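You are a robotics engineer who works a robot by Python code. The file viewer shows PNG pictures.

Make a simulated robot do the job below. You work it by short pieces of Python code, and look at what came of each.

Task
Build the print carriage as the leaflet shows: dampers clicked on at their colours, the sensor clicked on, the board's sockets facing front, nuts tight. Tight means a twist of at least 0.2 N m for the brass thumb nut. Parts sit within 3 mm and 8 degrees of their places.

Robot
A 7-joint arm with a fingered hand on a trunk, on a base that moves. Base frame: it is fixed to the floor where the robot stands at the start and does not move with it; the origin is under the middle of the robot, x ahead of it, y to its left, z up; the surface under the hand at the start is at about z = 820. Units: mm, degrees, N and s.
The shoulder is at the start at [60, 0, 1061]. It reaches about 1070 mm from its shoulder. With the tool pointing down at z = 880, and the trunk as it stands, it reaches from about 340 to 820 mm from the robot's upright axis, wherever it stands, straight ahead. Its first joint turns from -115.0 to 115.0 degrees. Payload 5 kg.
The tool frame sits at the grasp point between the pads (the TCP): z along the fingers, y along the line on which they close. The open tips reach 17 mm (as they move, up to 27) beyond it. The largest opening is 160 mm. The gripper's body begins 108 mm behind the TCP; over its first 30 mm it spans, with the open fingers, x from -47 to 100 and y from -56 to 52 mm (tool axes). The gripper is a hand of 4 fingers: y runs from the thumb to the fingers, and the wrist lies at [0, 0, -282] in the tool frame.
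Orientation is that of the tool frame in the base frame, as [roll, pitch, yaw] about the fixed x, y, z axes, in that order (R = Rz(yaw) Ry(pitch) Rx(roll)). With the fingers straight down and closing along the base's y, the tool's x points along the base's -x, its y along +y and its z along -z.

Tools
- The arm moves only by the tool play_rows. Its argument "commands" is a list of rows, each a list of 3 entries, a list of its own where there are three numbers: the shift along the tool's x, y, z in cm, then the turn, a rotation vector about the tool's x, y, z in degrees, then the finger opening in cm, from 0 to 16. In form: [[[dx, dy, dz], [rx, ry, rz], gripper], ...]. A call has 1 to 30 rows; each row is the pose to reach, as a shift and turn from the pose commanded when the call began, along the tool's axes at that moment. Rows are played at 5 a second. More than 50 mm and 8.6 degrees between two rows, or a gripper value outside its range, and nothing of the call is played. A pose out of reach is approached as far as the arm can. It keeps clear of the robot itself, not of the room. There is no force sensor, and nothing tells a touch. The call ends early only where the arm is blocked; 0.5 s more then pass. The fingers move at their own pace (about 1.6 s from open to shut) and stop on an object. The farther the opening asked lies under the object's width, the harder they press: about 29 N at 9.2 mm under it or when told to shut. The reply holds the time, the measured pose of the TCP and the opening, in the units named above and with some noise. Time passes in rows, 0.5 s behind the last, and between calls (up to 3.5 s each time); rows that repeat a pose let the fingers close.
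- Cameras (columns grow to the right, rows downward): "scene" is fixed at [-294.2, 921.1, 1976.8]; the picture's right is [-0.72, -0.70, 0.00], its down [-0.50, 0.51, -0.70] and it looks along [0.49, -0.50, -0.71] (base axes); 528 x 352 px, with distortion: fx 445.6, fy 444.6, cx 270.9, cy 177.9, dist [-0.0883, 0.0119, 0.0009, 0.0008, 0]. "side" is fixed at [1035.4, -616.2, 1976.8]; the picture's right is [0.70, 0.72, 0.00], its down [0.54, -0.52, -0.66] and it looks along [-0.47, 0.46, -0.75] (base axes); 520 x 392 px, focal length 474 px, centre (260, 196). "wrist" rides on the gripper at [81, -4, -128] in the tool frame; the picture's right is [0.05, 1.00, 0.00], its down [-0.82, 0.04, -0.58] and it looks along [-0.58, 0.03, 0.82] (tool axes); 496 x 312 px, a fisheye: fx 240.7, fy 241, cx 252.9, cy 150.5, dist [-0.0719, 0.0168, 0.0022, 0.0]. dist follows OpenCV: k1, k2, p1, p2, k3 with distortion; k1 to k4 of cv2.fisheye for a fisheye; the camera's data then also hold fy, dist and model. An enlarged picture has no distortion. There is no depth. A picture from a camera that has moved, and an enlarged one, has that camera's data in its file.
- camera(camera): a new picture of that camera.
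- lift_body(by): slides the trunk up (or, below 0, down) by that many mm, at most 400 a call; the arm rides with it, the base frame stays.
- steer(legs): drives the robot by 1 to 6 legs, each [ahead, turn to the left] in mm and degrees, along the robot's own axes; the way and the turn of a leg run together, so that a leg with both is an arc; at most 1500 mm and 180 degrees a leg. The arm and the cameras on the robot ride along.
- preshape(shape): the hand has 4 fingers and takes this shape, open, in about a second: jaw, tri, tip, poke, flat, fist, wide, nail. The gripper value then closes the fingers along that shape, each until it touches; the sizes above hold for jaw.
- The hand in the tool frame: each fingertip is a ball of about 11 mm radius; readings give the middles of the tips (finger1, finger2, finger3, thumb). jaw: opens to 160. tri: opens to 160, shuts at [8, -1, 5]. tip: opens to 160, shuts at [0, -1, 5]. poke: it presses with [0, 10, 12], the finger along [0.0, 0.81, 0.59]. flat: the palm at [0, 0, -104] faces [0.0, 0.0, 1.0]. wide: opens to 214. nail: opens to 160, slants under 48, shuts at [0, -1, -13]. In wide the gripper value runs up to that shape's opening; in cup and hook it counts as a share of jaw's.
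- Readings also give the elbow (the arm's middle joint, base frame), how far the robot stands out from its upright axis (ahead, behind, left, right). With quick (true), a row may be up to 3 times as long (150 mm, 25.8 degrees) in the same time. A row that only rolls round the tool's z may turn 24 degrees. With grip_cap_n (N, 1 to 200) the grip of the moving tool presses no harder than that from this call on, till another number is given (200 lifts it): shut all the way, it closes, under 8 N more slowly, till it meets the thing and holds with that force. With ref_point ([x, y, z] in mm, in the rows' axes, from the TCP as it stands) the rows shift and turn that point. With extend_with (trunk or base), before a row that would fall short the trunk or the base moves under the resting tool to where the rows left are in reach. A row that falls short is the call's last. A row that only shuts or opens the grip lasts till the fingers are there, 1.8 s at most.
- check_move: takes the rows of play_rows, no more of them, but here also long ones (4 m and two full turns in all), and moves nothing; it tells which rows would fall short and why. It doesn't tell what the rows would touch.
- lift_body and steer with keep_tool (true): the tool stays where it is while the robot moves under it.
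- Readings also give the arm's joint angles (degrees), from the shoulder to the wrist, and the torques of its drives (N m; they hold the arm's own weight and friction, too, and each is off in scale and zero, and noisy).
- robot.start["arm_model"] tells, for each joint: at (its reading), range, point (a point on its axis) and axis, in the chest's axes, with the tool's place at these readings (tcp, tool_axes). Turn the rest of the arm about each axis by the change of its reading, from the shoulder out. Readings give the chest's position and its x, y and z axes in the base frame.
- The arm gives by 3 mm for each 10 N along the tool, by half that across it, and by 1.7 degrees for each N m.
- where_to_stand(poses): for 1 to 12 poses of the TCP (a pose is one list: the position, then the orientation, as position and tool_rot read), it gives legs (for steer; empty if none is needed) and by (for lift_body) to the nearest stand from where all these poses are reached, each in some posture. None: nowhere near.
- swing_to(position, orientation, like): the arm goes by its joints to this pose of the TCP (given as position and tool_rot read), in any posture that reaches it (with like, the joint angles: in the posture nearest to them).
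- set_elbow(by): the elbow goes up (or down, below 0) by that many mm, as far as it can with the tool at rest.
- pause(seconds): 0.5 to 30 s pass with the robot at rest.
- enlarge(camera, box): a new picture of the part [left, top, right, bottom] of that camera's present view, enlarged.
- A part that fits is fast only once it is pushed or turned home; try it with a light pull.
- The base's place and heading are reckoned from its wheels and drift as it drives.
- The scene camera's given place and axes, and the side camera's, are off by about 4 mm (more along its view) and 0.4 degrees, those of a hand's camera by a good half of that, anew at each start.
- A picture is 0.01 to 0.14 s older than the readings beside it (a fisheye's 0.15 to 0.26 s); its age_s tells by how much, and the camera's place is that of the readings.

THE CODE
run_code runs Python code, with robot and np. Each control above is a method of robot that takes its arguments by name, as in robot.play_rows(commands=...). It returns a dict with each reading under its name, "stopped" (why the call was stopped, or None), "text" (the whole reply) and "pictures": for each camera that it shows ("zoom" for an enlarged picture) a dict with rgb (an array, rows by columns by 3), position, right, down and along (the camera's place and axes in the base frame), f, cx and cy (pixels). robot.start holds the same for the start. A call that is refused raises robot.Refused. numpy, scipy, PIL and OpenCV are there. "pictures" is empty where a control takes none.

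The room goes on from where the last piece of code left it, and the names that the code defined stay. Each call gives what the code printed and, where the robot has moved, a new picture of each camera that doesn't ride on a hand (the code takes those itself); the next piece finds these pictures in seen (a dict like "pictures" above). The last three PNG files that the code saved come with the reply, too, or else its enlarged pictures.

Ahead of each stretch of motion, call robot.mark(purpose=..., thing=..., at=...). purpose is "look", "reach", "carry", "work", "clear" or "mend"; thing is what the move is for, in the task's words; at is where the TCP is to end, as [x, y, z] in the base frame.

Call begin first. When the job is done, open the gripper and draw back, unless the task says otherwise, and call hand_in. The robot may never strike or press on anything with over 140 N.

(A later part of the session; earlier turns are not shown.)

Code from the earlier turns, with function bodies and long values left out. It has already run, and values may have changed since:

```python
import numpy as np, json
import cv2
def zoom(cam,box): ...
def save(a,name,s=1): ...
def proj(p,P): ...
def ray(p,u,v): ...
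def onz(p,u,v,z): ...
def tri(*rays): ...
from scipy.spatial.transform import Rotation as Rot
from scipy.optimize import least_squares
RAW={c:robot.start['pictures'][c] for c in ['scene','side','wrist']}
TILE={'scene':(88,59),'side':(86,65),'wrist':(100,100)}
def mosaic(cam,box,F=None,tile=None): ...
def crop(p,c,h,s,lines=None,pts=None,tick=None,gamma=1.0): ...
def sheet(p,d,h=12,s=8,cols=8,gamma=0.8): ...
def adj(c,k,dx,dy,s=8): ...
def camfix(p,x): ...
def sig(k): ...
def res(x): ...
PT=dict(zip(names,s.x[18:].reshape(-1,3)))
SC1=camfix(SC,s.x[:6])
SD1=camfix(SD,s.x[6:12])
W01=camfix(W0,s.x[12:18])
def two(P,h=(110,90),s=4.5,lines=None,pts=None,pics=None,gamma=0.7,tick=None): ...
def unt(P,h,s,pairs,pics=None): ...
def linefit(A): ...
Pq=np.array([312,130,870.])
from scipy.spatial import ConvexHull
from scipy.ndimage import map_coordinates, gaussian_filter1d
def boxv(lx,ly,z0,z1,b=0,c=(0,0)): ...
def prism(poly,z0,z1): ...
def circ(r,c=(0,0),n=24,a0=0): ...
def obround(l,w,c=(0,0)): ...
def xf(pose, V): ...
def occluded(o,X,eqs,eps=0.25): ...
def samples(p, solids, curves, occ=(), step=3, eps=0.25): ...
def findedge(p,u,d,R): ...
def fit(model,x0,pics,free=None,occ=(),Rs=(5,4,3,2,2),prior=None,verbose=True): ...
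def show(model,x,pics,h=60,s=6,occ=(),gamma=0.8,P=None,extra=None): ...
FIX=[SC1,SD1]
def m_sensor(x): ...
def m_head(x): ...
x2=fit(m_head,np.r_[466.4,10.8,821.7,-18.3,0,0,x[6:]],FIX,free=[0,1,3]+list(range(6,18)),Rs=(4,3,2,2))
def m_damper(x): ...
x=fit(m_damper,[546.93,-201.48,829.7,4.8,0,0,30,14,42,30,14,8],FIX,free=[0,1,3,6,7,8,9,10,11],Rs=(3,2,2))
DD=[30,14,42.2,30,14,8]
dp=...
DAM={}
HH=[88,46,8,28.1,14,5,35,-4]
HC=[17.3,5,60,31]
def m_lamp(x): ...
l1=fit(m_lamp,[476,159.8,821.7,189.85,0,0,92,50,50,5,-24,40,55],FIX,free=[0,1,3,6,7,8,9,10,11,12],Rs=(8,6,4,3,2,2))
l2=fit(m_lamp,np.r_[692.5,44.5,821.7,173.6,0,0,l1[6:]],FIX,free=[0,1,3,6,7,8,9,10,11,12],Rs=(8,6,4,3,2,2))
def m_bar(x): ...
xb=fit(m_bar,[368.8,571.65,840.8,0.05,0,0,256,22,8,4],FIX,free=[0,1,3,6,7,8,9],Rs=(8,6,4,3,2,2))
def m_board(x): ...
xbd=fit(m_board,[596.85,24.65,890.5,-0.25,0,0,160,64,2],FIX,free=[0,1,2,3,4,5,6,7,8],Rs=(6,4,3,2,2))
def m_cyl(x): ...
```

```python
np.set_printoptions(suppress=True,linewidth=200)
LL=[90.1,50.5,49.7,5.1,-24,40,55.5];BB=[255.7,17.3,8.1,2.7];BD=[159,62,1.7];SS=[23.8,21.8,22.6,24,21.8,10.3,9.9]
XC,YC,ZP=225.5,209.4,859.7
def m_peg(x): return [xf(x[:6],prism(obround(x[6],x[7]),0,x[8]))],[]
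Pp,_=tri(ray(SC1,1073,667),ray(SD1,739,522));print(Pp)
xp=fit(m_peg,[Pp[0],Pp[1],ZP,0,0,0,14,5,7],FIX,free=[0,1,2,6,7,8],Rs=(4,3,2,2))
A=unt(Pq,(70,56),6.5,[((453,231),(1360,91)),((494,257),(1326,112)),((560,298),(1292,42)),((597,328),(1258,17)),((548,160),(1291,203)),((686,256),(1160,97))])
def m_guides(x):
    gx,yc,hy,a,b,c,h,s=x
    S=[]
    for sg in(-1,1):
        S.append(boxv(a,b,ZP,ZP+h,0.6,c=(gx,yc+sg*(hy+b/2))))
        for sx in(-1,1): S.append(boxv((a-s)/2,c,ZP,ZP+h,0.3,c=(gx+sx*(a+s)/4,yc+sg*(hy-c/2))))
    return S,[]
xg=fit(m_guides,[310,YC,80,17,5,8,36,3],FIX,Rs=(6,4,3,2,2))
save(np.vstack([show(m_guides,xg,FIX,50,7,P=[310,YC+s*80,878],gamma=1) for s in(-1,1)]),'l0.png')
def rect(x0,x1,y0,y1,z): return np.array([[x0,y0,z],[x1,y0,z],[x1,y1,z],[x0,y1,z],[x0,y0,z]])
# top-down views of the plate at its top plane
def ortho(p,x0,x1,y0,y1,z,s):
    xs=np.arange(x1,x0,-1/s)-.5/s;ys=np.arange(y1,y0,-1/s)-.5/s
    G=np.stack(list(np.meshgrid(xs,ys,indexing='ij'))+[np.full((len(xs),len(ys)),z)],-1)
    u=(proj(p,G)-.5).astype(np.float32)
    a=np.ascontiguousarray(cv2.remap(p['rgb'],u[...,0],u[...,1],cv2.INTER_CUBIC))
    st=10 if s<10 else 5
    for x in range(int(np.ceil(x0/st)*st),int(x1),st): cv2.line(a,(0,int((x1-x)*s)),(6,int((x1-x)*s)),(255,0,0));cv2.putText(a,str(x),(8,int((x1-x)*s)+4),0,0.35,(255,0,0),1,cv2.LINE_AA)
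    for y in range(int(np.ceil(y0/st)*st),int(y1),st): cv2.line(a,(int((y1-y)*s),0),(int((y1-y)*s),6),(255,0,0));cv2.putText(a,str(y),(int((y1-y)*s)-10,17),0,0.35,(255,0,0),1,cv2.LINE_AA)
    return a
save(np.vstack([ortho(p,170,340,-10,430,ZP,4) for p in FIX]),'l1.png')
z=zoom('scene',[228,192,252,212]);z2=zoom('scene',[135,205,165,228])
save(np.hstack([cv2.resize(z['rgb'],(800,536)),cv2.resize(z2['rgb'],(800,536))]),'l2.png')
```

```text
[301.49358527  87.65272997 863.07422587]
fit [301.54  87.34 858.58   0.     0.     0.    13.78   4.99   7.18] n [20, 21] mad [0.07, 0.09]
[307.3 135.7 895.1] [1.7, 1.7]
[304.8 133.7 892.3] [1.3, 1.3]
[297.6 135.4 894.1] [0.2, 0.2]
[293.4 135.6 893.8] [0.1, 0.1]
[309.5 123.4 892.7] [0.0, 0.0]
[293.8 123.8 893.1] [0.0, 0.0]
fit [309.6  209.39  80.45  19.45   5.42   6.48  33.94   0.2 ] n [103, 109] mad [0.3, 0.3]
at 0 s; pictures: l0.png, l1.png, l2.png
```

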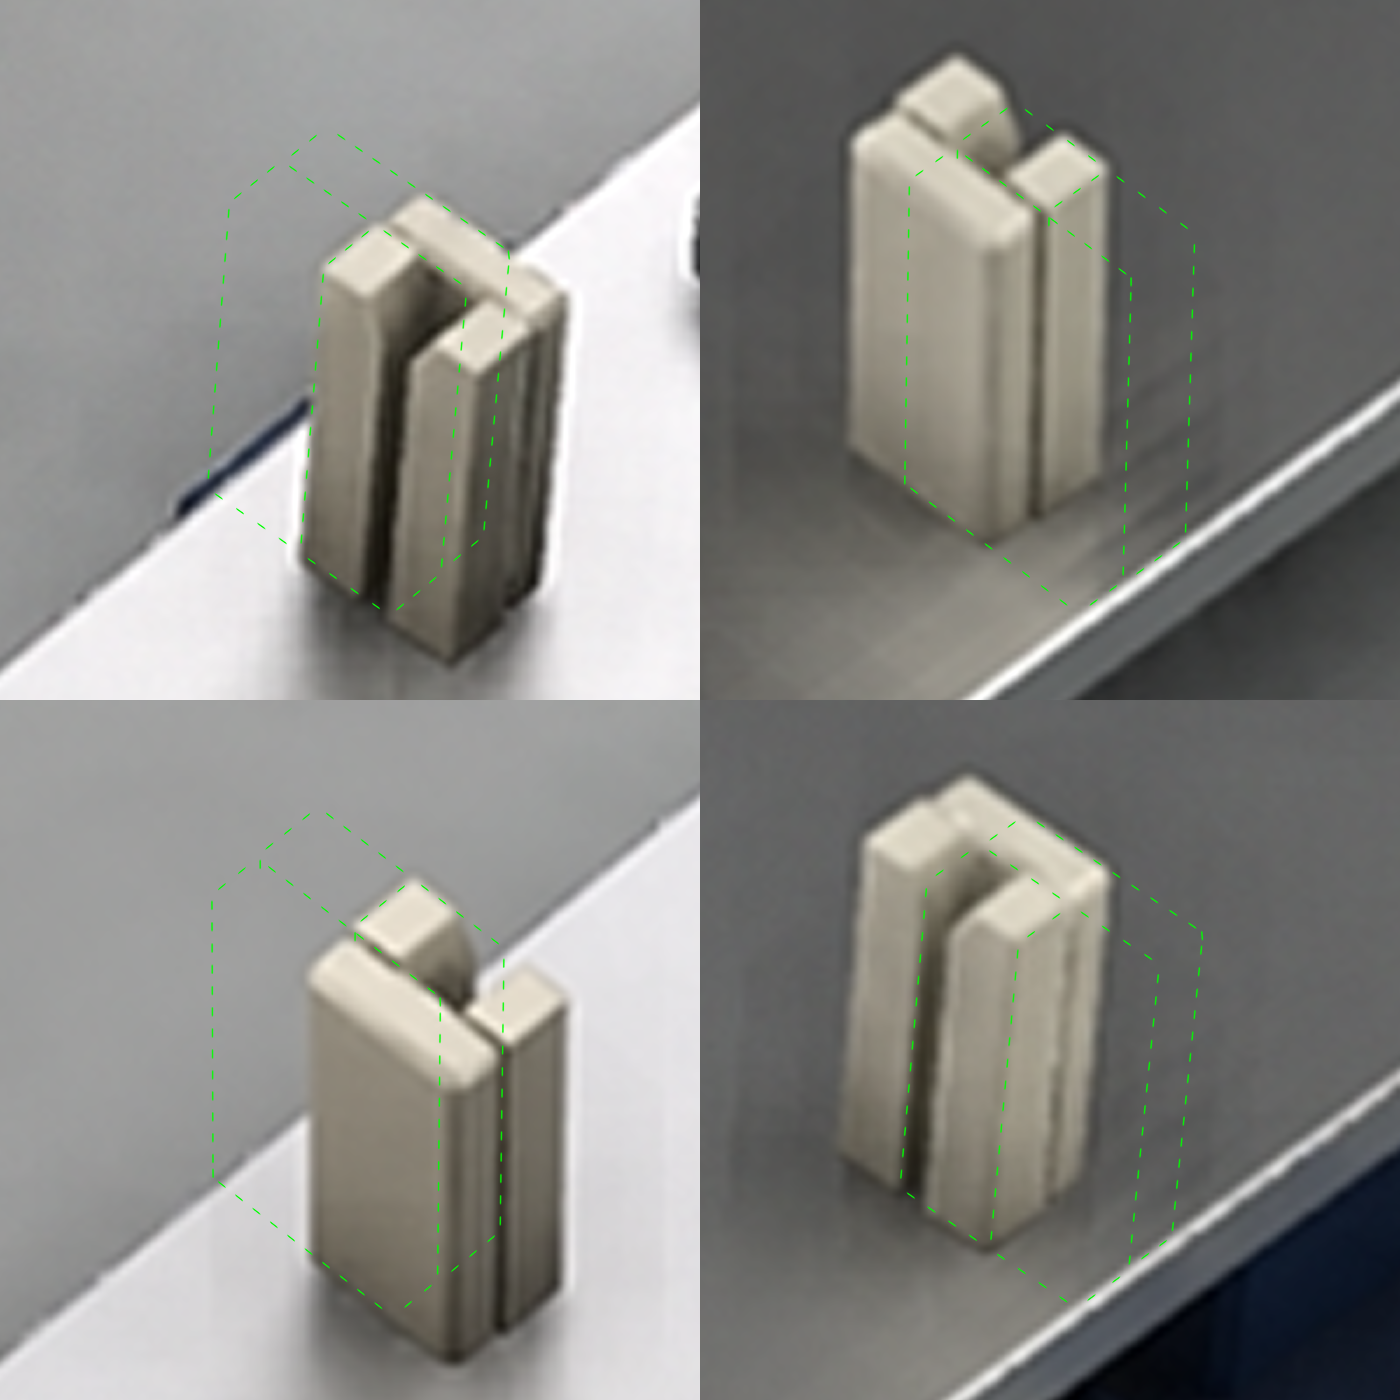

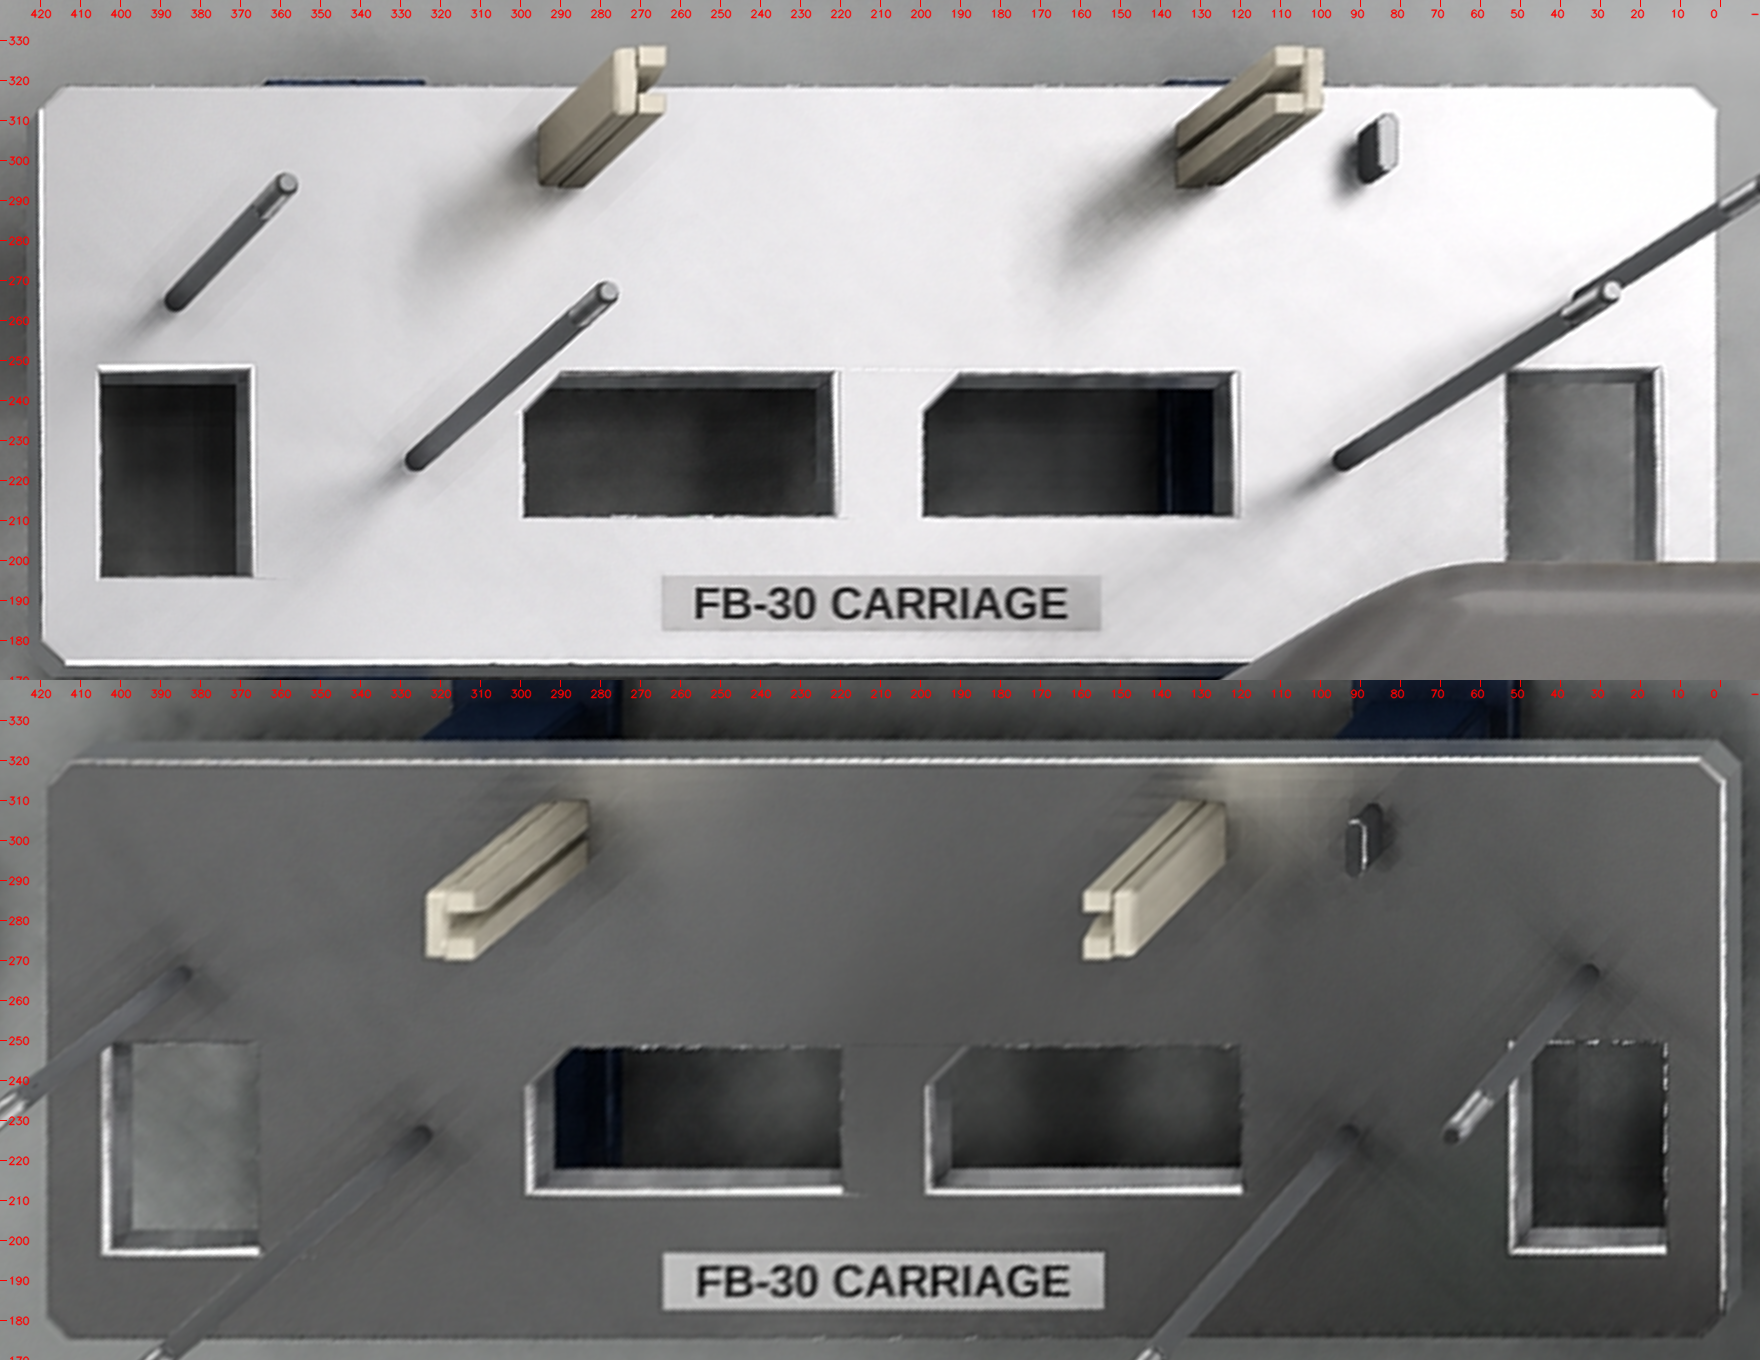

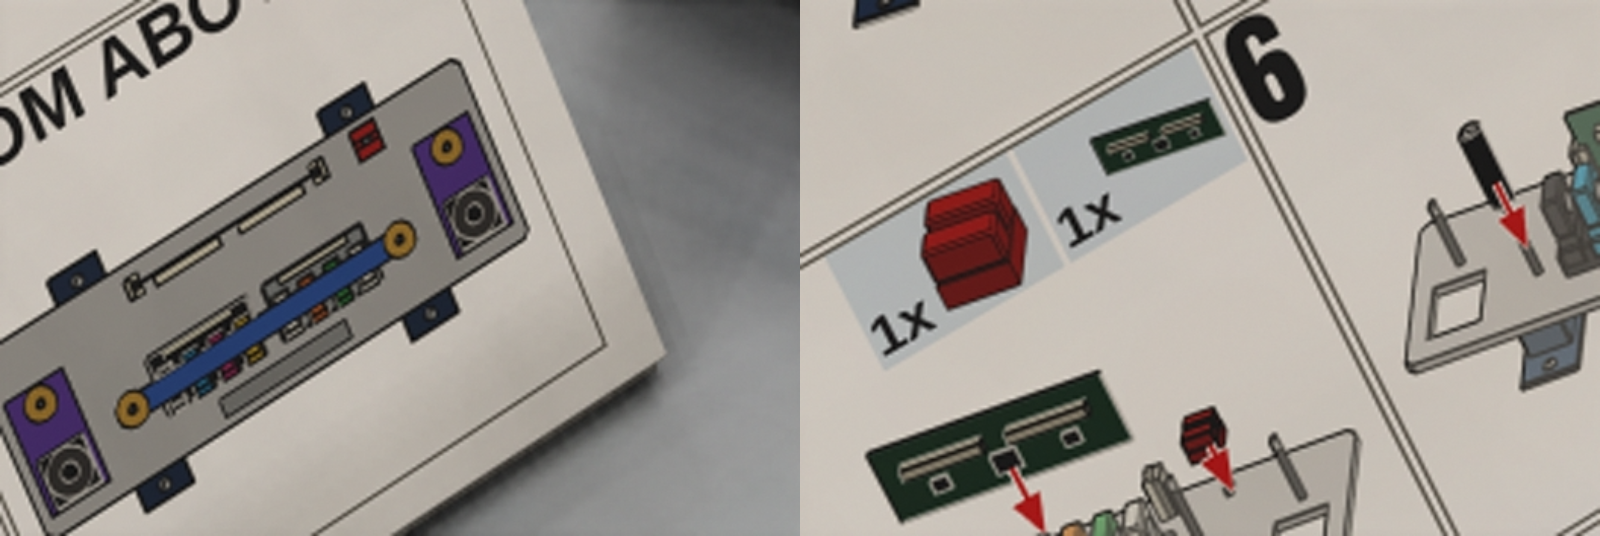

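```python
def m_guides(x):
    gx,yc,hy,a,b,c,h,s,zp=x
    S=[]
    for sg in(-1,1):
        S.append(boxv(a,b,zp,zp+h,0.8,c=(gx,yc+sg*(hy+b/2))))
        for sx in(-1,1): S.append(boxv((a-s)/2,c,zp,zp+h,0.3,c=(gx+sx*(a+s)/4,yc+sg*(hy-c/2))))
    return S,[]
xg=fit(m_guides,[301.5,YC,80.5,17,5,7,34.5,3,859],FIX,Rs=(3,2,2))
AM=robot.start['arm_model'];Q0=np.array(AM['at']);RNG=np.array(AM['range'])
AX=np.array(AM['axis']);AX/=np.linalg.norm(AX,axis=1)[:,None];PN=np.array(AM['point'])
def fk(q,chest=(0,0,1059.3),allp=False):
    R=np.eye(3);t=np.zeros(3);pts=[]
    for i in range(7):
        pts.append(R@PN[i]+t+chest)
        Ri=Rot.from_rotvec(AX[i]*np.radians(q[i]-Q0[i])).as_matrix()
        t=R@(PN[i]-Ri@PN[i])+t;R=R@Ri
    o=(R@np.array(AM['tcp'])+t+chest,R@np.array(AM['tool_axes']).T)
    return o+(np.array(pts),) if allp else o
def Rdown(psi): return Rot.from_euler('xyz',[180,0,psi],degrees=True).as_matrix()
def ik(P,R,q0,chest,wn=0.02):
    def r(q):
        p,RR=fk(q,chest);return np.r_[p-P,200*Rot.from_matrix(R@RR.T).as_rotvec(),wn*(q-q0)]
    s=least_squares(r,np.clip(q0,RNG[:,0]+.1,RNG[:,1]-.1),bounds=(RNG[:,0],RNG[:,1]));return s.x,np.linalg.norm(s.fun[:6])
TG=dict(hb=((262,526,855),263),hbP=((229.5,259.4,885),90),hg=((467,10,855),72),hgP=((229.5,159.4,885),90),dM=((639.6,-344,872),95),dMup=((639.6,-344,940),95),dP=((225.5,126,922),90),
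 sens=((304,-160,856),58),bar=((369,572,848),90),lamp2=((692,44,868),263),lampR=((234.5,33.4,900),90),nutR=((265.5,33.4,925),90),nutRB=((225.5,93.4,955),90),nutRBup=((225.5,93.4,1020),90))
for bx,cz in[(0,1059),(-110,1059),(-110,1150),(-140,1059)]:
    print('base',bx,'chest z',cz)
    for k,(P,psi) in TG.items():
        az=np.degrees(np.arctan2(P[1],P[0]-bx-60));q0=np.array([-az,15,0,100,0,100,0.]);q0[6]=np.clip(-172+(180-psi)+(az+54),-170,170)
        q,e=ik(np.array(P),Rdown(psi),q0,np.array([bx,0,cz]));print('  ',k,q.round(),round(e,1))
print(robot.where_to_stand(poses=[list(P)+[180,0,psi] for k,(P,psi) in TG.items() if k not in('hg','sens')])['text'])
```

```text
fit [301.37 209.54  80.87  15.97   4.99   7.22  34.75   2.82 858.88] n [168, 173] mad [0.22, 0.22]
base 0 chest z 1059
   hb [ -75.   33.   -8.   99.  -10.   57. -124.] 0.0
   hbP [-56.  -1.   0. 142. -12.  46.  45.] 0.0
   hg [ -6.  15.  -5. 128.  -9.  44.   6.] 0.0
   hgP [-29.  -7.  13. 147. -12.  53.  27.] 25.5
   dM [ 25.  46.  -9.  71. -14.  74. -61.] 0.0
   dMup [ 26.  43.  -9.  67. -18.  84. -63.] 0.0
   dP [-17. -17.  18. 147. -12.  65.  13.] 29.1
   sens [ 33.   1.  -0. 146. -10.  38. -11.] 0.0
   bar [-67.  44.  -9.  79. -11.  68.  39.] 0.0
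   lamp2 [  17.   45.   33.   82.  -46.   72. -172.] 0.0
   lampR [ 40. -17.  46. 147.  -6.  67. -23.] 53.9
   nutR [ 10. -17.  17. 147. -12.  65. -15.] 27.9
   nutRB [-29. -18.   0. 147. -19.  69.  10.] 35.8
   nutRBup [-29. -18.   0. 137. -26.  87.   4.] 54.3
base -110 chest z 1059
   hb [ -65.   39.   -8.   88.  -11.   63. -135.] 0.0
   hbP [-46.   8.  -3. 131. -12.  48.  30.] 0.0
   hg [ -7.  27.  -7. 108.  -9.  53.   1.] 0.0
   hgP [-30.   0.  -0. 140. -12.  46.  18.] 0.0
   dM [ 23.  69. -13.  28. -19. 101. -65.] 0.1
   dMup [ 25.  72. -17.  12. -23. 118. -73.] 2.2
   dP [-22.  -7.   2. 141. -14.  54.  10.] 0.0
   sens [ 20.  12.  -5. 131.  -9.  43.  -5.] 0.0
   bar [-59.  54.  -9.  61. -14.  78.  28.] 0.0
   lamp2 [  22.   70.   65.   56.  -90.   95. -172.] 15.4
   lampR [ -4.  -7.   2. 145. -12.  49.  -7.] 0.0
   nutR [ -4.  -5.   2. 139. -14.  54.  -9.] 0.0
   nutRB [-15. -12.   3. 140. -16.  61.   1.] 0.0
   nutRBup [-15. -18.   3. 134. -20.  75.  -4.] 0.0
base -110 chest z 1150
   hb [ -65.   47.   -9.   89.   -5.   52. -134.] 0.0
   hbP [-50.  20.  -8. 133.  -2.  31.  30.] 0.0
   hg [ -8.  37.  -9. 109.  -2.  41.   1.] 0.0
   hgP [-36.  15.  -7. 143.  -2.  26.  19.] 0.0
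   dM [ 23.  74. -11.  33. -15.  88. -61.] 0.1
   dMup [ 23.  70. -12.  30. -18.  97. -64.] 0.1
   dP [-28.   6.  -3. 145.  -8.  33.  15.] 0.0
   sens [ 17.  25.  -8. 132.   2.  27.  -7.] 0.0
   bar [-58.  61.  -9.  62.  -9.  68.  30.] 0.0
   lamp2 [  20.   77.   62.   53.  -89.   90. -172.] 6.7
   lampR [-12.   9.  -5. 147.  -5.  29.  -3.] 5.4
   nutR [ -9.   7.  -3. 143.  -8.  34.  -4.] 0.0
   nutRB [-18.  -1.   0. 146. -10.  40.   8.] 0.0
   nutRBup [-16. -10.   3. 142. -14.  55.   3.] 0.0
base -140 chest z 1059
   hb [ -63.   41.   -8.   84.  -11.   65. -138.] 0.0
   hbP [-44.  11.  -4. 127. -12.  49.  26.] 0.0
   hg [ -7.  31.  -8. 102.  -9.  56.   0.] 0.0
   hgP [-29.   4.  -1. 136. -12.  47.  15.] 0.0
   dM [ 24.  77. -15.  12. -20. 108. -66.] 11.2
   dMup [ 24.  73. -15.  12. -22. 112. -69.] 17.6
   dP [-21.  -3.   1. 137. -14.  54.   8.] 0.0
   sens [ 18.  16.  -6. 126.  -9.  45.  -4.] 0.0
   bar [-56.  57. -10.  54. -15.  82.  25.] 0.0
   lamp2 [  19.   71.   64.   51.  -90.   94. -172.] 26.4
   lampR [ -5.  -2.   1. 140. -13.  49.  -7.] 0.0
   nutR [ -5.  -1.   0. 134. -14.  55.  -9.] 0.0
   nutRB [-15.  -8.   2. 136. -16.  61.   0.] 0.0
   nutRBup [-14. -13.   3. 130. -20.  74.  -5.] 0.0
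legs: None
by: None
at 0 s; pictures: scene, side
```

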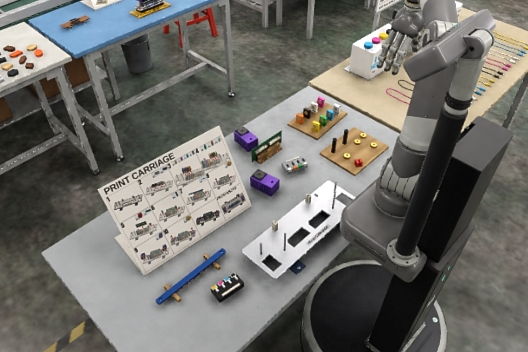

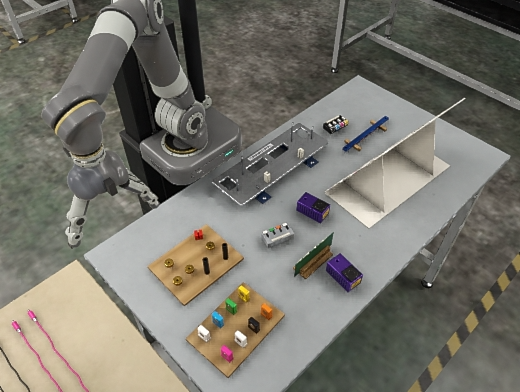

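```python
def rows_from(P0,R0,poses,grips):
    out=[]
    for (P,R),g in zip(poses,grips):
        out.append([[round(float(v),4) for v in R0.T@(np.array(P)-P0)/10],[round(float(v),4) for v in np.degrees(Rot.from_matrix(R0.T@R).as_rotvec())],round(float(g)/10,3)])
    return out
Pc=np.array([345.6,-395.8,1168.3]);Rc=Rdown(180)
for i in range(3):
    r=robot.camera(camera='wrist');print({k:v for k,v in r.items() if k not in('pictures',)},r['pictures']['wrist']['position'])
def chk(P,psi,off):
    P=np.array(P,float)+off
    mid=np.array([450,P[1]*0.5-100,1030.])
    r=robot.check_move(commands=rows_from(Pc,Rc,[(mid,Rdown((180+psi)/2 if psi<200 else 150)),(P+[0,0,60],Rdown(psi)),(P,Rdown(psi))],[160]*3));return r['text']
for off in [(105,0,0),(110,40,0)]:
    for k,P,psi in [('dM',(639.6,-344,872),95),('lampR',(234.5,33.4,900),90),('lamp2',(692,44,868),-96),('bar',(369,572,848),90),('nutRB',(225.5,93.4,955),90)]:
        print(off,k,chk(P,psi,np.array(off)))
```

```text
{'stopped': None, 'text': 'taken', 'taken': ''} [ 262.8 -400.3 1297.2]
{'stopped': None, 'text': 'taken', 'taken': ''} [ 262.8 -400.3 1297.2]
{'stopped': None, 'text': 'taken', 'taken': ''} [ 262.8 -400.3 1297.2]
(105, 0, 0) dM every row is in reach
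fingertips at the last pose, as now bent (base frame): [[831.0, -306.0, 866.0], [834.0, -336.0, 866.0], [837.0, -366.0, 866.0], [653.0, -352.0, 869.0]]
(105, 0, 0) lampR every row is in reach
fingertips at the last pose, as now bent (base frame): [[429.0, 64.0, 894.0], [429.0, 34.0, 894.0], [429.0, 4.0, 894.0], [247.0, 34.0, 897.0]]
(105, 0, 0) lamp2 would fall short: row 2, 3 (row 2: joint 7 at its end (1 is at the shoulder); short by 19.0 mm and 11.0 degrees; another posture of the arm reaches the last pose; with extend_with the robot looks for a place from which the rows are in reach)
fingertips at the last pose, as now bent (base frame): [[704.0, 24.0, 862.0], [707.0, 54.0, 862.0], [710.0, 84.0, 862.0], [888.0, 35.0, 865.0]]
(105, 0, 0) bar every row is in reach
fingertips at the last pose, as now bent (base frame): [[564.0, 602.0, 841.0], [564.0, 572.0, 841.0], [564.0, 542.0, 841.0], [382.0, 572.0, 844.0]]
(105, 0, 0) nutRB would fall short: row 2 (row 2: the arm would meet the robot's body; short by 38.0 mm and 10.0 degrees; another posture of the arm reaches the last pose; with extend_with the robot looks for a place from which the rows are in reach)
fingertips at the last pose, as now bent (base frame): [[420.0, 124.0, 949.0], [420.0, 94.0, 949.0], [420.0, 64.0, 949.0], [238.0, 94.0, 952.0]]
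(110, 40, 0) dM every row is in reach
fingertips at the last pose, as now bent (base frame): [[836.0, -266.0, 866.0], [839.0, -296.0, 866.0], [842.0, -326.0, 866.0], [658.0, -312.0, 869.0]]
(110, 40, 0) lampR every row is in reach
fingertips at the last pose, as now bent (base frame): [[434.0, 104.0, 894.0], [434.0, 74.0, 894.0], [434.0, 44.0, 894.0], [252.0, 74.0, 897.0]]
(110, 40, 0) lamp2 would fall short: row 2, 3 (row 2: joint 7 at its end (1 is at the shoulder); short by 18.0 mm and 10.0 degrees; another posture of the arm reaches the last pose; with extend_with the robot looks for a place from which the rows are in reach)
fingertips at the last pose, as now bent (base frame): [[709.0, 64.0, 862.0], [712.0, 94.0, 862.0], [715.0, 124.0, 862.0], [893.0, 75.0, 865.0]]
(110, 40, 0) bar every row is in reach
fingertips at the last pose, as now bent (base frame): [[569.0, 642.0, 841.0], [569.0, 612.0, 841.0], [569.0, 582.0, 841.0], [387.0, 612.0, 844.0]]
(110, 40, 0) nutRB would fall short: row 2 (row 2: the arm would meet the robot's body; short by 27.0 mm and 6.0 degrees; another posture of the arm reaches the last pose; with extend_with the robot looks for a place from which the rows are in reach)
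fingertips at the last pose, as now bent (base frame): [[425.0, 164.0, 949.0], [425.0, 134.0, 949.0], [425.0, 104.0, 949.0], [243.0, 134.0, 952.0]]
at 0 s; pictures: scene, side
```

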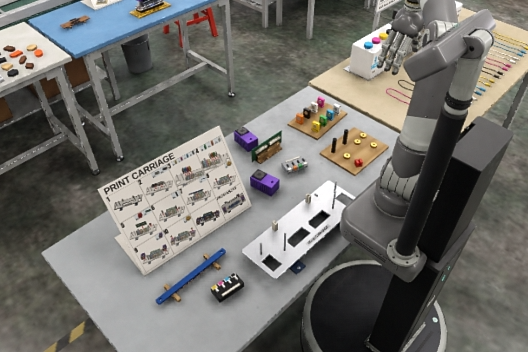

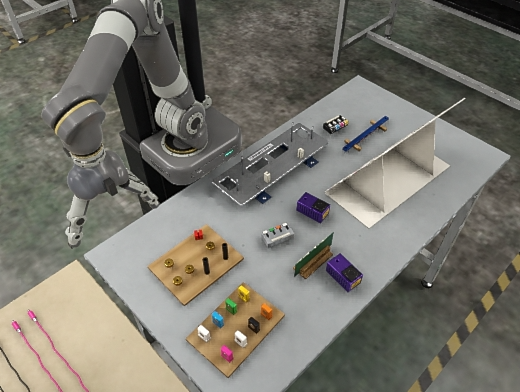

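```python
lb=tri(ray(SC1,686,738),ray(SD1,1143,553));print('leaflet right-bottom',lb)
print('left-bottom',onz(SC1,35,1161,821.7),'foot',onz(SD1,1408,772,821.7))
print('top right',tri(ray(SC1,490,250),ray(W01,2*1040,2*1412)))
def chk(seq,off):
    poses=[(np.array([480,-200,1060.]),Rdown(130))]+[(np.array(P,float)+off,Rdown(psi)) for P,psi in seq]
    t=robot.check_move(commands=rows_from(Pc,Rc,poses,[60]*len(poses)))['text'].split('\n')[0]
    return 'ok' if t.startswith('every') else t[:150]
SEQ=dict(dM=[((600,-300,960),95),((639.6,-344,935),95),((639.6,-344,868),95)],
 dP=[((300,0,1000),90),((225.5,126,985),90),((225.5,126,915),90)],
 lampR=[((300,0,1000),90),((234.5,33.4,985),90),((234.5,33.4,895),90)],
 spR=[((300,0,1020),90),((225.5,93.4,1015),90),((225.5,93.4,920),90)],
 nutRB=[((300,0,1000),90),((225.5,93.4,960),90),((225.5,93.4,960),240),((225.5,93.4,955),90),((225.5,93.4,950),-70)],
 nutRL=[((300,0,1000),90),((265.5,33.4,930),90),((265.5,33.4,930),230),((265.5,33.4,925),90),((265.5,33.4,922),-90)],
 lamp2=[((600,0,980),84),((692,44,950),84),((692,44,865),84)],
 bar=[((400,0,1000),90),((369,300,1000),90),((369,572,930),90),((369,572,845),90)])
for off in [(110,0,-50),(120,0,-50),(110,0,-90),(120,0,-90)]:
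    print(off,{k:chk(s,np.array(off)) for k,s in SEQ.items()})
```

```text
leaflet right-bottom (array([445.00878819, 253.98668481, 823.98668758]), [0.7, 0.7])
left-bottom [478.05938348 670.29338193 821.7       ] foot [636.66340223 239.12735341 821.7       ]
top right (array([ 596.10051883,  240.18203466, 1084.92378471]), [0.4, 0.4])
(110, 0, -50) {'dM': 'ok', 'dP': 'ok', 'lampR': 'would fall short: row 4 (row 4: joint 4 at its end (1 is at the shoulder); short by 12.0 mm and 0.0 degrees; the last pose is in reach with the trunk ', 'spR': "would fall short: row 3 (row 3: the arm would meet the robot's body; short by 44.0 mm and 0.0 degrees; another posture of the arm reaches the last pos", 'nutRB': 'ok', 'nutRL': 'ok', 'lamp2': 'ok', 'bar': 'ok'}
(120, 0, -50) {'dM': 'ok', 'dP': 'ok', 'lampR': 'ok', 'spR': "would fall short: row 3 (row 3: the arm would meet the robot's body; short by 29.0 mm and 0.0 degrees; another posture of the arm reaches the last pos", 'nutRB': 'ok', 'nutRL': 'ok', 'lamp2': 'ok', 'bar': 'ok'}
(110, 0, -90) {'dM': 'ok', 'dP': 'ok', 'lampR': 'would fall short: row 4 (row 4: joint 4 at its end (1 is at the shoulder); short by 55.0 mm and 0.0 degrees; the last pose is in reach with the trunk ', 'spR': 'ok', 'nutRB': 'ok', 'nutRL': 'ok', 'lamp2': 'ok', 'bar': 'ok'}
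(120, 0, -90) {'dM': 'ok', 'dP': 'ok', 'lampR': 'ok', 'spR': 'ok', 'nutRB': 'ok', 'nutRL': 'ok', 'lamp2': 'ok', 'bar': 'ok'}
at 0 s; pictures: scene, side
```

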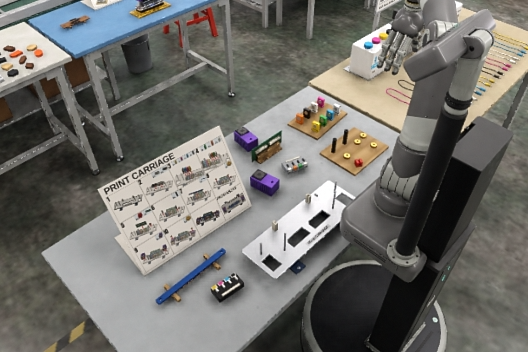

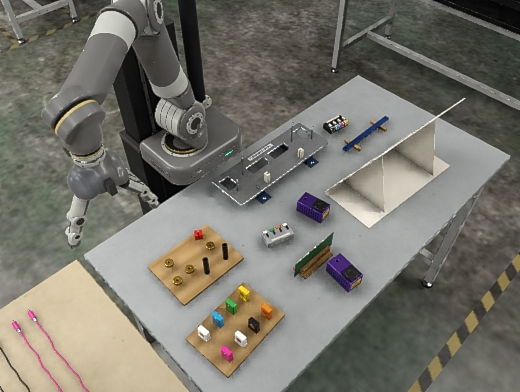

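```python
for off in [(125,0,-85),(130,0,-85),(136,0,-85),(125,0,-70)]:
    print(off,{k:chk(s,np.array(off))[:110] for k,s in SEQ.items() if k in('dM','lampR','spR','lamp2')})
```

```text
(125, 0, -85) {'dM': 'ok', 'lampR': 'ok', 'spR': 'ok', 'lamp2': 'ok'}
(130, 0, -85) {'dM': 'would fall short: row 3, 4 (row 3: the arm is stretched; short by 8.0 mm and 0.0 degrees; no clear posture rea', 'lampR': 'ok', 'spR': 'ok', 'lamp2': 'ok'}
(136, 0, -85) {'dM': 'would fall short: row 3, 4 (row 3: the arm is stretched; short by 15.0 mm and 0.0 degrees; no clear posture re', 'lampR': 'ok', 'spR': 'ok', 'lamp2': 'ok'}
(125, 0, -70) {'dM': 'would fall short: row 3 (row 3: the arm is stretched; short by 5.0 mm and 0.0 degrees; another posture of the ', 'lampR': 'ok', 'spR': 'ok', 'lamp2': 'ok'}
at 0 s; pictures: scene, side
```

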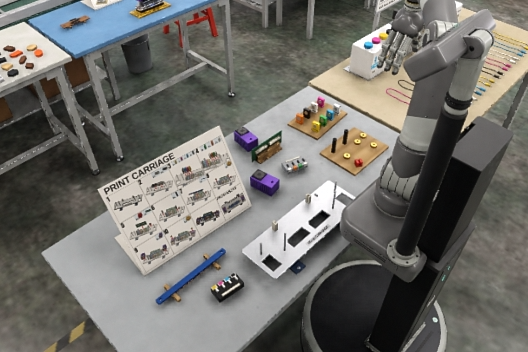

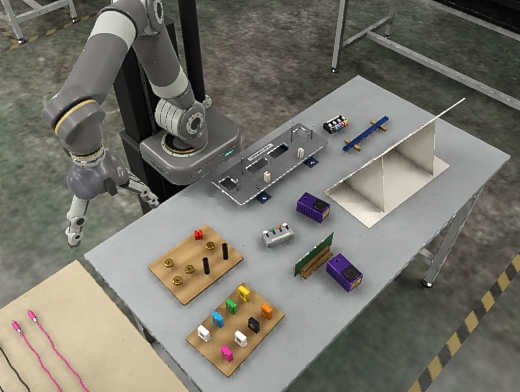

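```python
def rawproj(cam,P):
    p=RAW[cam];P=np.atleast_2d(np.asarray(P,float));d=P-p['position'];C=np.c_[d@p['right'],d@p['down'],d@p['along']]
    return _rawp(cam,C)
def _rawp(cam,C):
    p=RAW[cam];K=np.array([[p['f'],0,p['cx']],[0,p.get('fy',p['f']),p['cy']],[0,0,1]])
    if cam=='wrist': return cv2.fisheye.projectPoints(C.reshape(-1,1,3),np.zeros(3),np.zeros(3),K,np.array(p['dist']))[0][:,0]
    return cv2.projectPoints(C.reshape(-1,1,3),np.zeros(3),np.zeros(3),K,np.array(p.get('dist',np.zeros(5))))[0][:,0]
ims=[]
for cam in['scene','side']:
    a=cv2.resize(RAW[cam]['rgb'],None,fx=2,fy=2)
    for zz,col in((0,(255,0,0)),(300,(255,255,0))):
        u=rawproj(cam,np.c_[circ(305,(-120,0),48),np.full(48,zz)])*2
        cv2.polylines(a,[u.astype(np.int32).reshape(-1,1,2)],True,col,1)
    save(a,f'l{len(ims)}.png');ims.append(a)
```

```text
at 0 s; pictures: l0.png, l1.png
```

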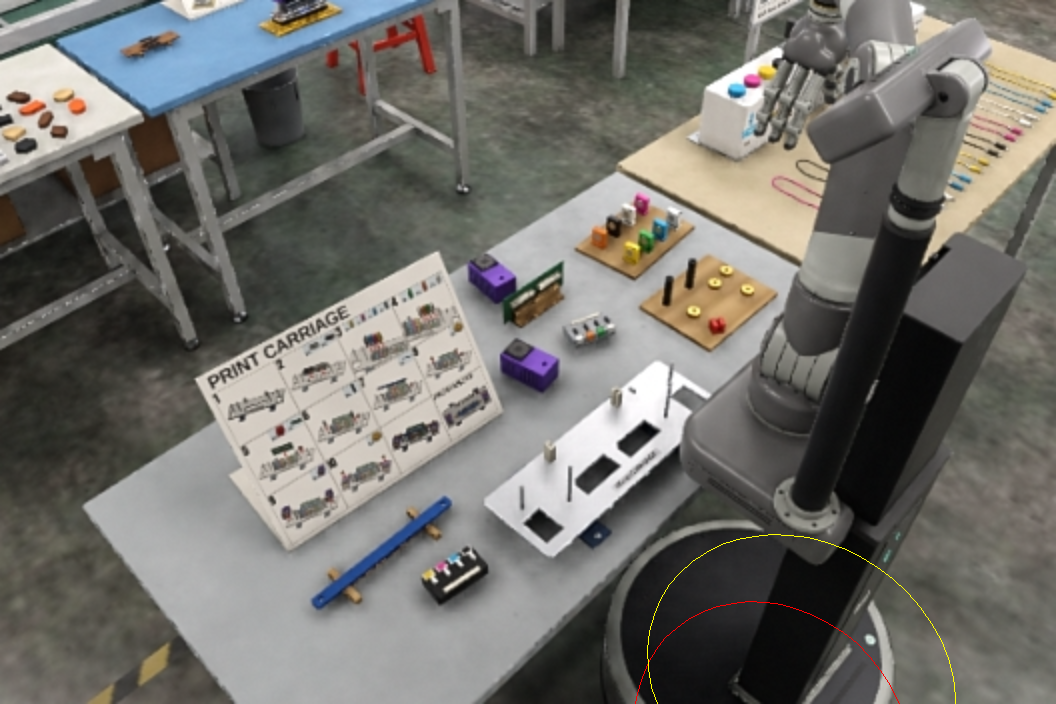

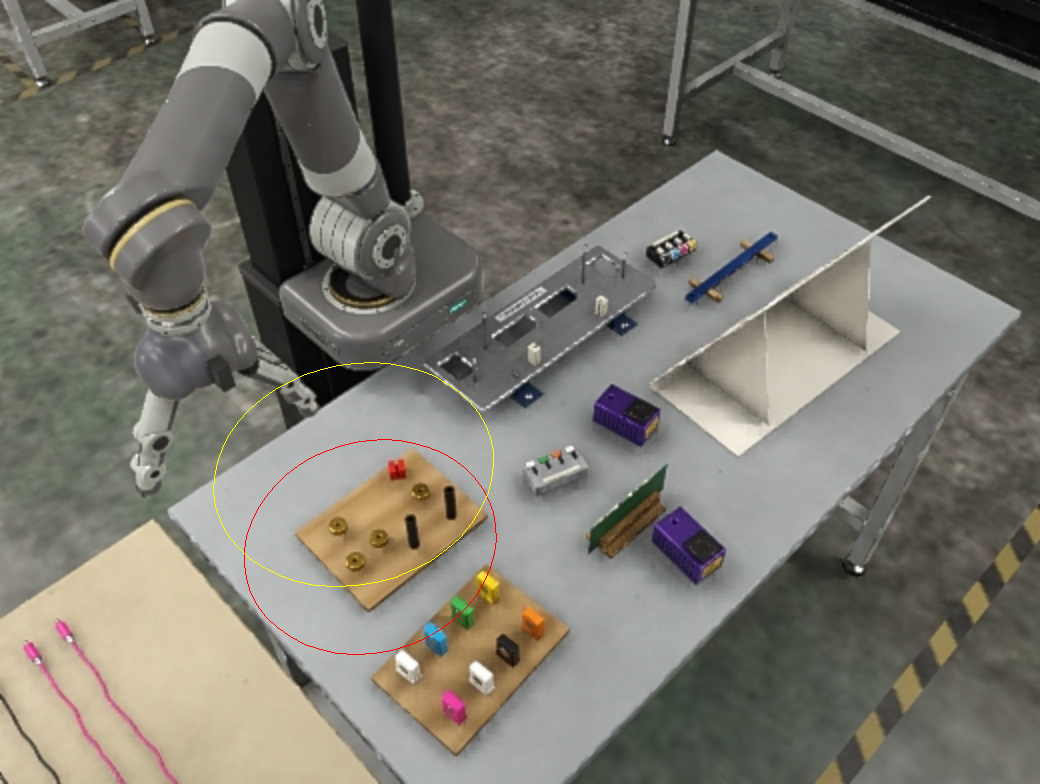

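```python
LOG=[]
def brief(r):
    print('t',r['clock'],'pos',r['position'],'rot',r['tool_rot'],'grip',r['grip_width'],'stopped',r['stopped'])
    print(' tips',r['fingertips']);print(' q',r['joint angles'],'tau',r['joint torques'],'chest',r['chest position'],r['robot x, y, heading'])
robot.mark(purpose='reach',thing='grey print head',at=[225,-396,1253])
r=robot.steer(legs=[[-120,0]]);brief(r);LOG.append(('steer',r))
r=robot.lift_body(by=85);brief(r);LOG.append(('lift',r))
print(r['text'])
```

```text
t 1.6 pos [224.4, -396.3, 1167.8] rot [-180.0, 0.1, 179.9] grip 160.5 stopped None
 tips [[29.7, 89.8, 7.4], [0.0, 89.8, 7.5], [-29.6, 90.4, 7.4], [0.0, -92.2, 4.3]]
 q [83.3, 9.3, 33.5, 86.0, -37.9, 104.2, -172.5] tau [0.01, -15.71, 0.51, -11.8, -0.09, 0.1, -0.08] chest [-120.9, 1.9, 1061.3] [-122.6, -1.1, -0.3]
t 3.2 pos [223.2, -396.8, 1253.2] rot [-180.0, 0.1, 179.9] grip 160.5 stopped None
 tips [[30.3, 89.9, 6.4], [0.0, 90.3, 5.6], [-30.3, 89.7, 6.0], [0.0, -92.2, 4.3]]
 q [82.9, 9.4, 33.1, 85.9, -37.9, 104.3, -172.5] tau [0.68, -16.96, 0.66, -11.87, -0.04, 0.12, -0.13] chest [-120.4, 0.7, 1146.3] [-122.5, -1.1, -0.3]
clock: 3.2
position: [223.2, -396.8, 1253.2]
tool_rot: [-180.0, 0.1, 179.9]
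grip_width: 160.5
shape: jaw
fingertips: [[30.3, 89.9, 6.4], [0.0, 90.3, 5.6], [-30.3, 89.7, 6.0], [0.0, -92.2, 4.3]]
joint angles: [82.9, 9.4, 33.1, 85.9, -37.9, 104.3, -172.5]
joint torques: [0.68, -16.96, 0.66, -11.87, -0.04, 0.12, -0.13]
elbow: [-27.8, -91.9, 1522.9]
trunk travel left (down, up): [-755.0, 235.0]
robot x, y, heading: [-122.5, -1.1, -0.3]
stands out: [407.0, 302.0, 345.0, 504.0]
chest position: [-120.4, 0.7, 1146.3]
chest axes: [[1.0, -0.0015, -0.0001], [0.0015, 1.0, 0.0001], [0.0001, -0.0001, 1.0]]
at 3 s; pictures: scene, side
```

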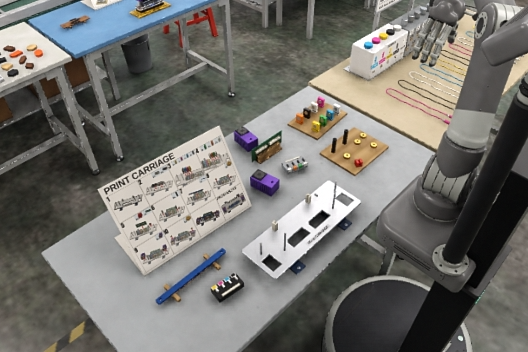

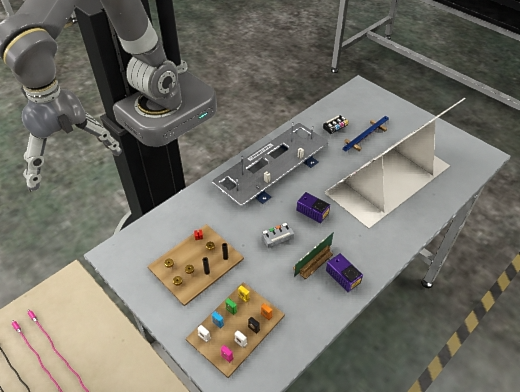

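```python
def rawbox(cam,P,pose=None):
    p=pose or RAW[cam];P=np.atleast_2d(np.asarray(P,float));d=P-p['position']
    return _rawp(cam,np.c_[d@p['right'],d@p['down'],d@p['along']])
def fixed_at(P,cams=('scene','side'),size=None):
    out=[]
    for cam in cams:
        p0={'scene':SC1,'side':SD1}[cam];u=rawbox(cam,P,p0)
        tw,th=TILE[cam];H0,W0_=RAW[cam]['rgb'].shape[:2]
        lo=u.min(0)-3;hi=u.max(0)+3
        if hi[0]-lo[0]<=tw and hi[1]-lo[1]<=th:
            c=(lo+hi)/2;l=np.clip(c[0]-tw/2,0,W0_-tw);t=np.clip(c[1]-th/2,0,H0-th)
            z=zoom(cam,[l,t,l+tw,t+th]);z={k:(np.array(v) if k in('position','right','down','along') else v) for k,v in z.items()}
        else: z=mosaic(cam,[max(lo[0],0),max(lo[1],0),min(hi[0],W0_),min(hi[1],H0)])
        z.update({k:p0[k] for k in('position','right','down','along')});z['cam']=cam;out.append(z)
    return out
Pn=np.array([223.8,-396.5,1253.0]);Rn=Rdown(179.9)
hp=Pn+boxv(140,230,-170,20)@Rn.T
F=fixed_at(hp)
tips=Pn+np.array(r['fingertips'])@Rn.T
for i,p in enumerate(F):
    c=proj(p,Pn+[0,0,60]);save(crop(p,c,(330,300),1.5,pts=proj(p,tips),gamma=0.7),f'l{i}.png')
```

```text
at 3 s; pictures: l0.png, l1.png
```

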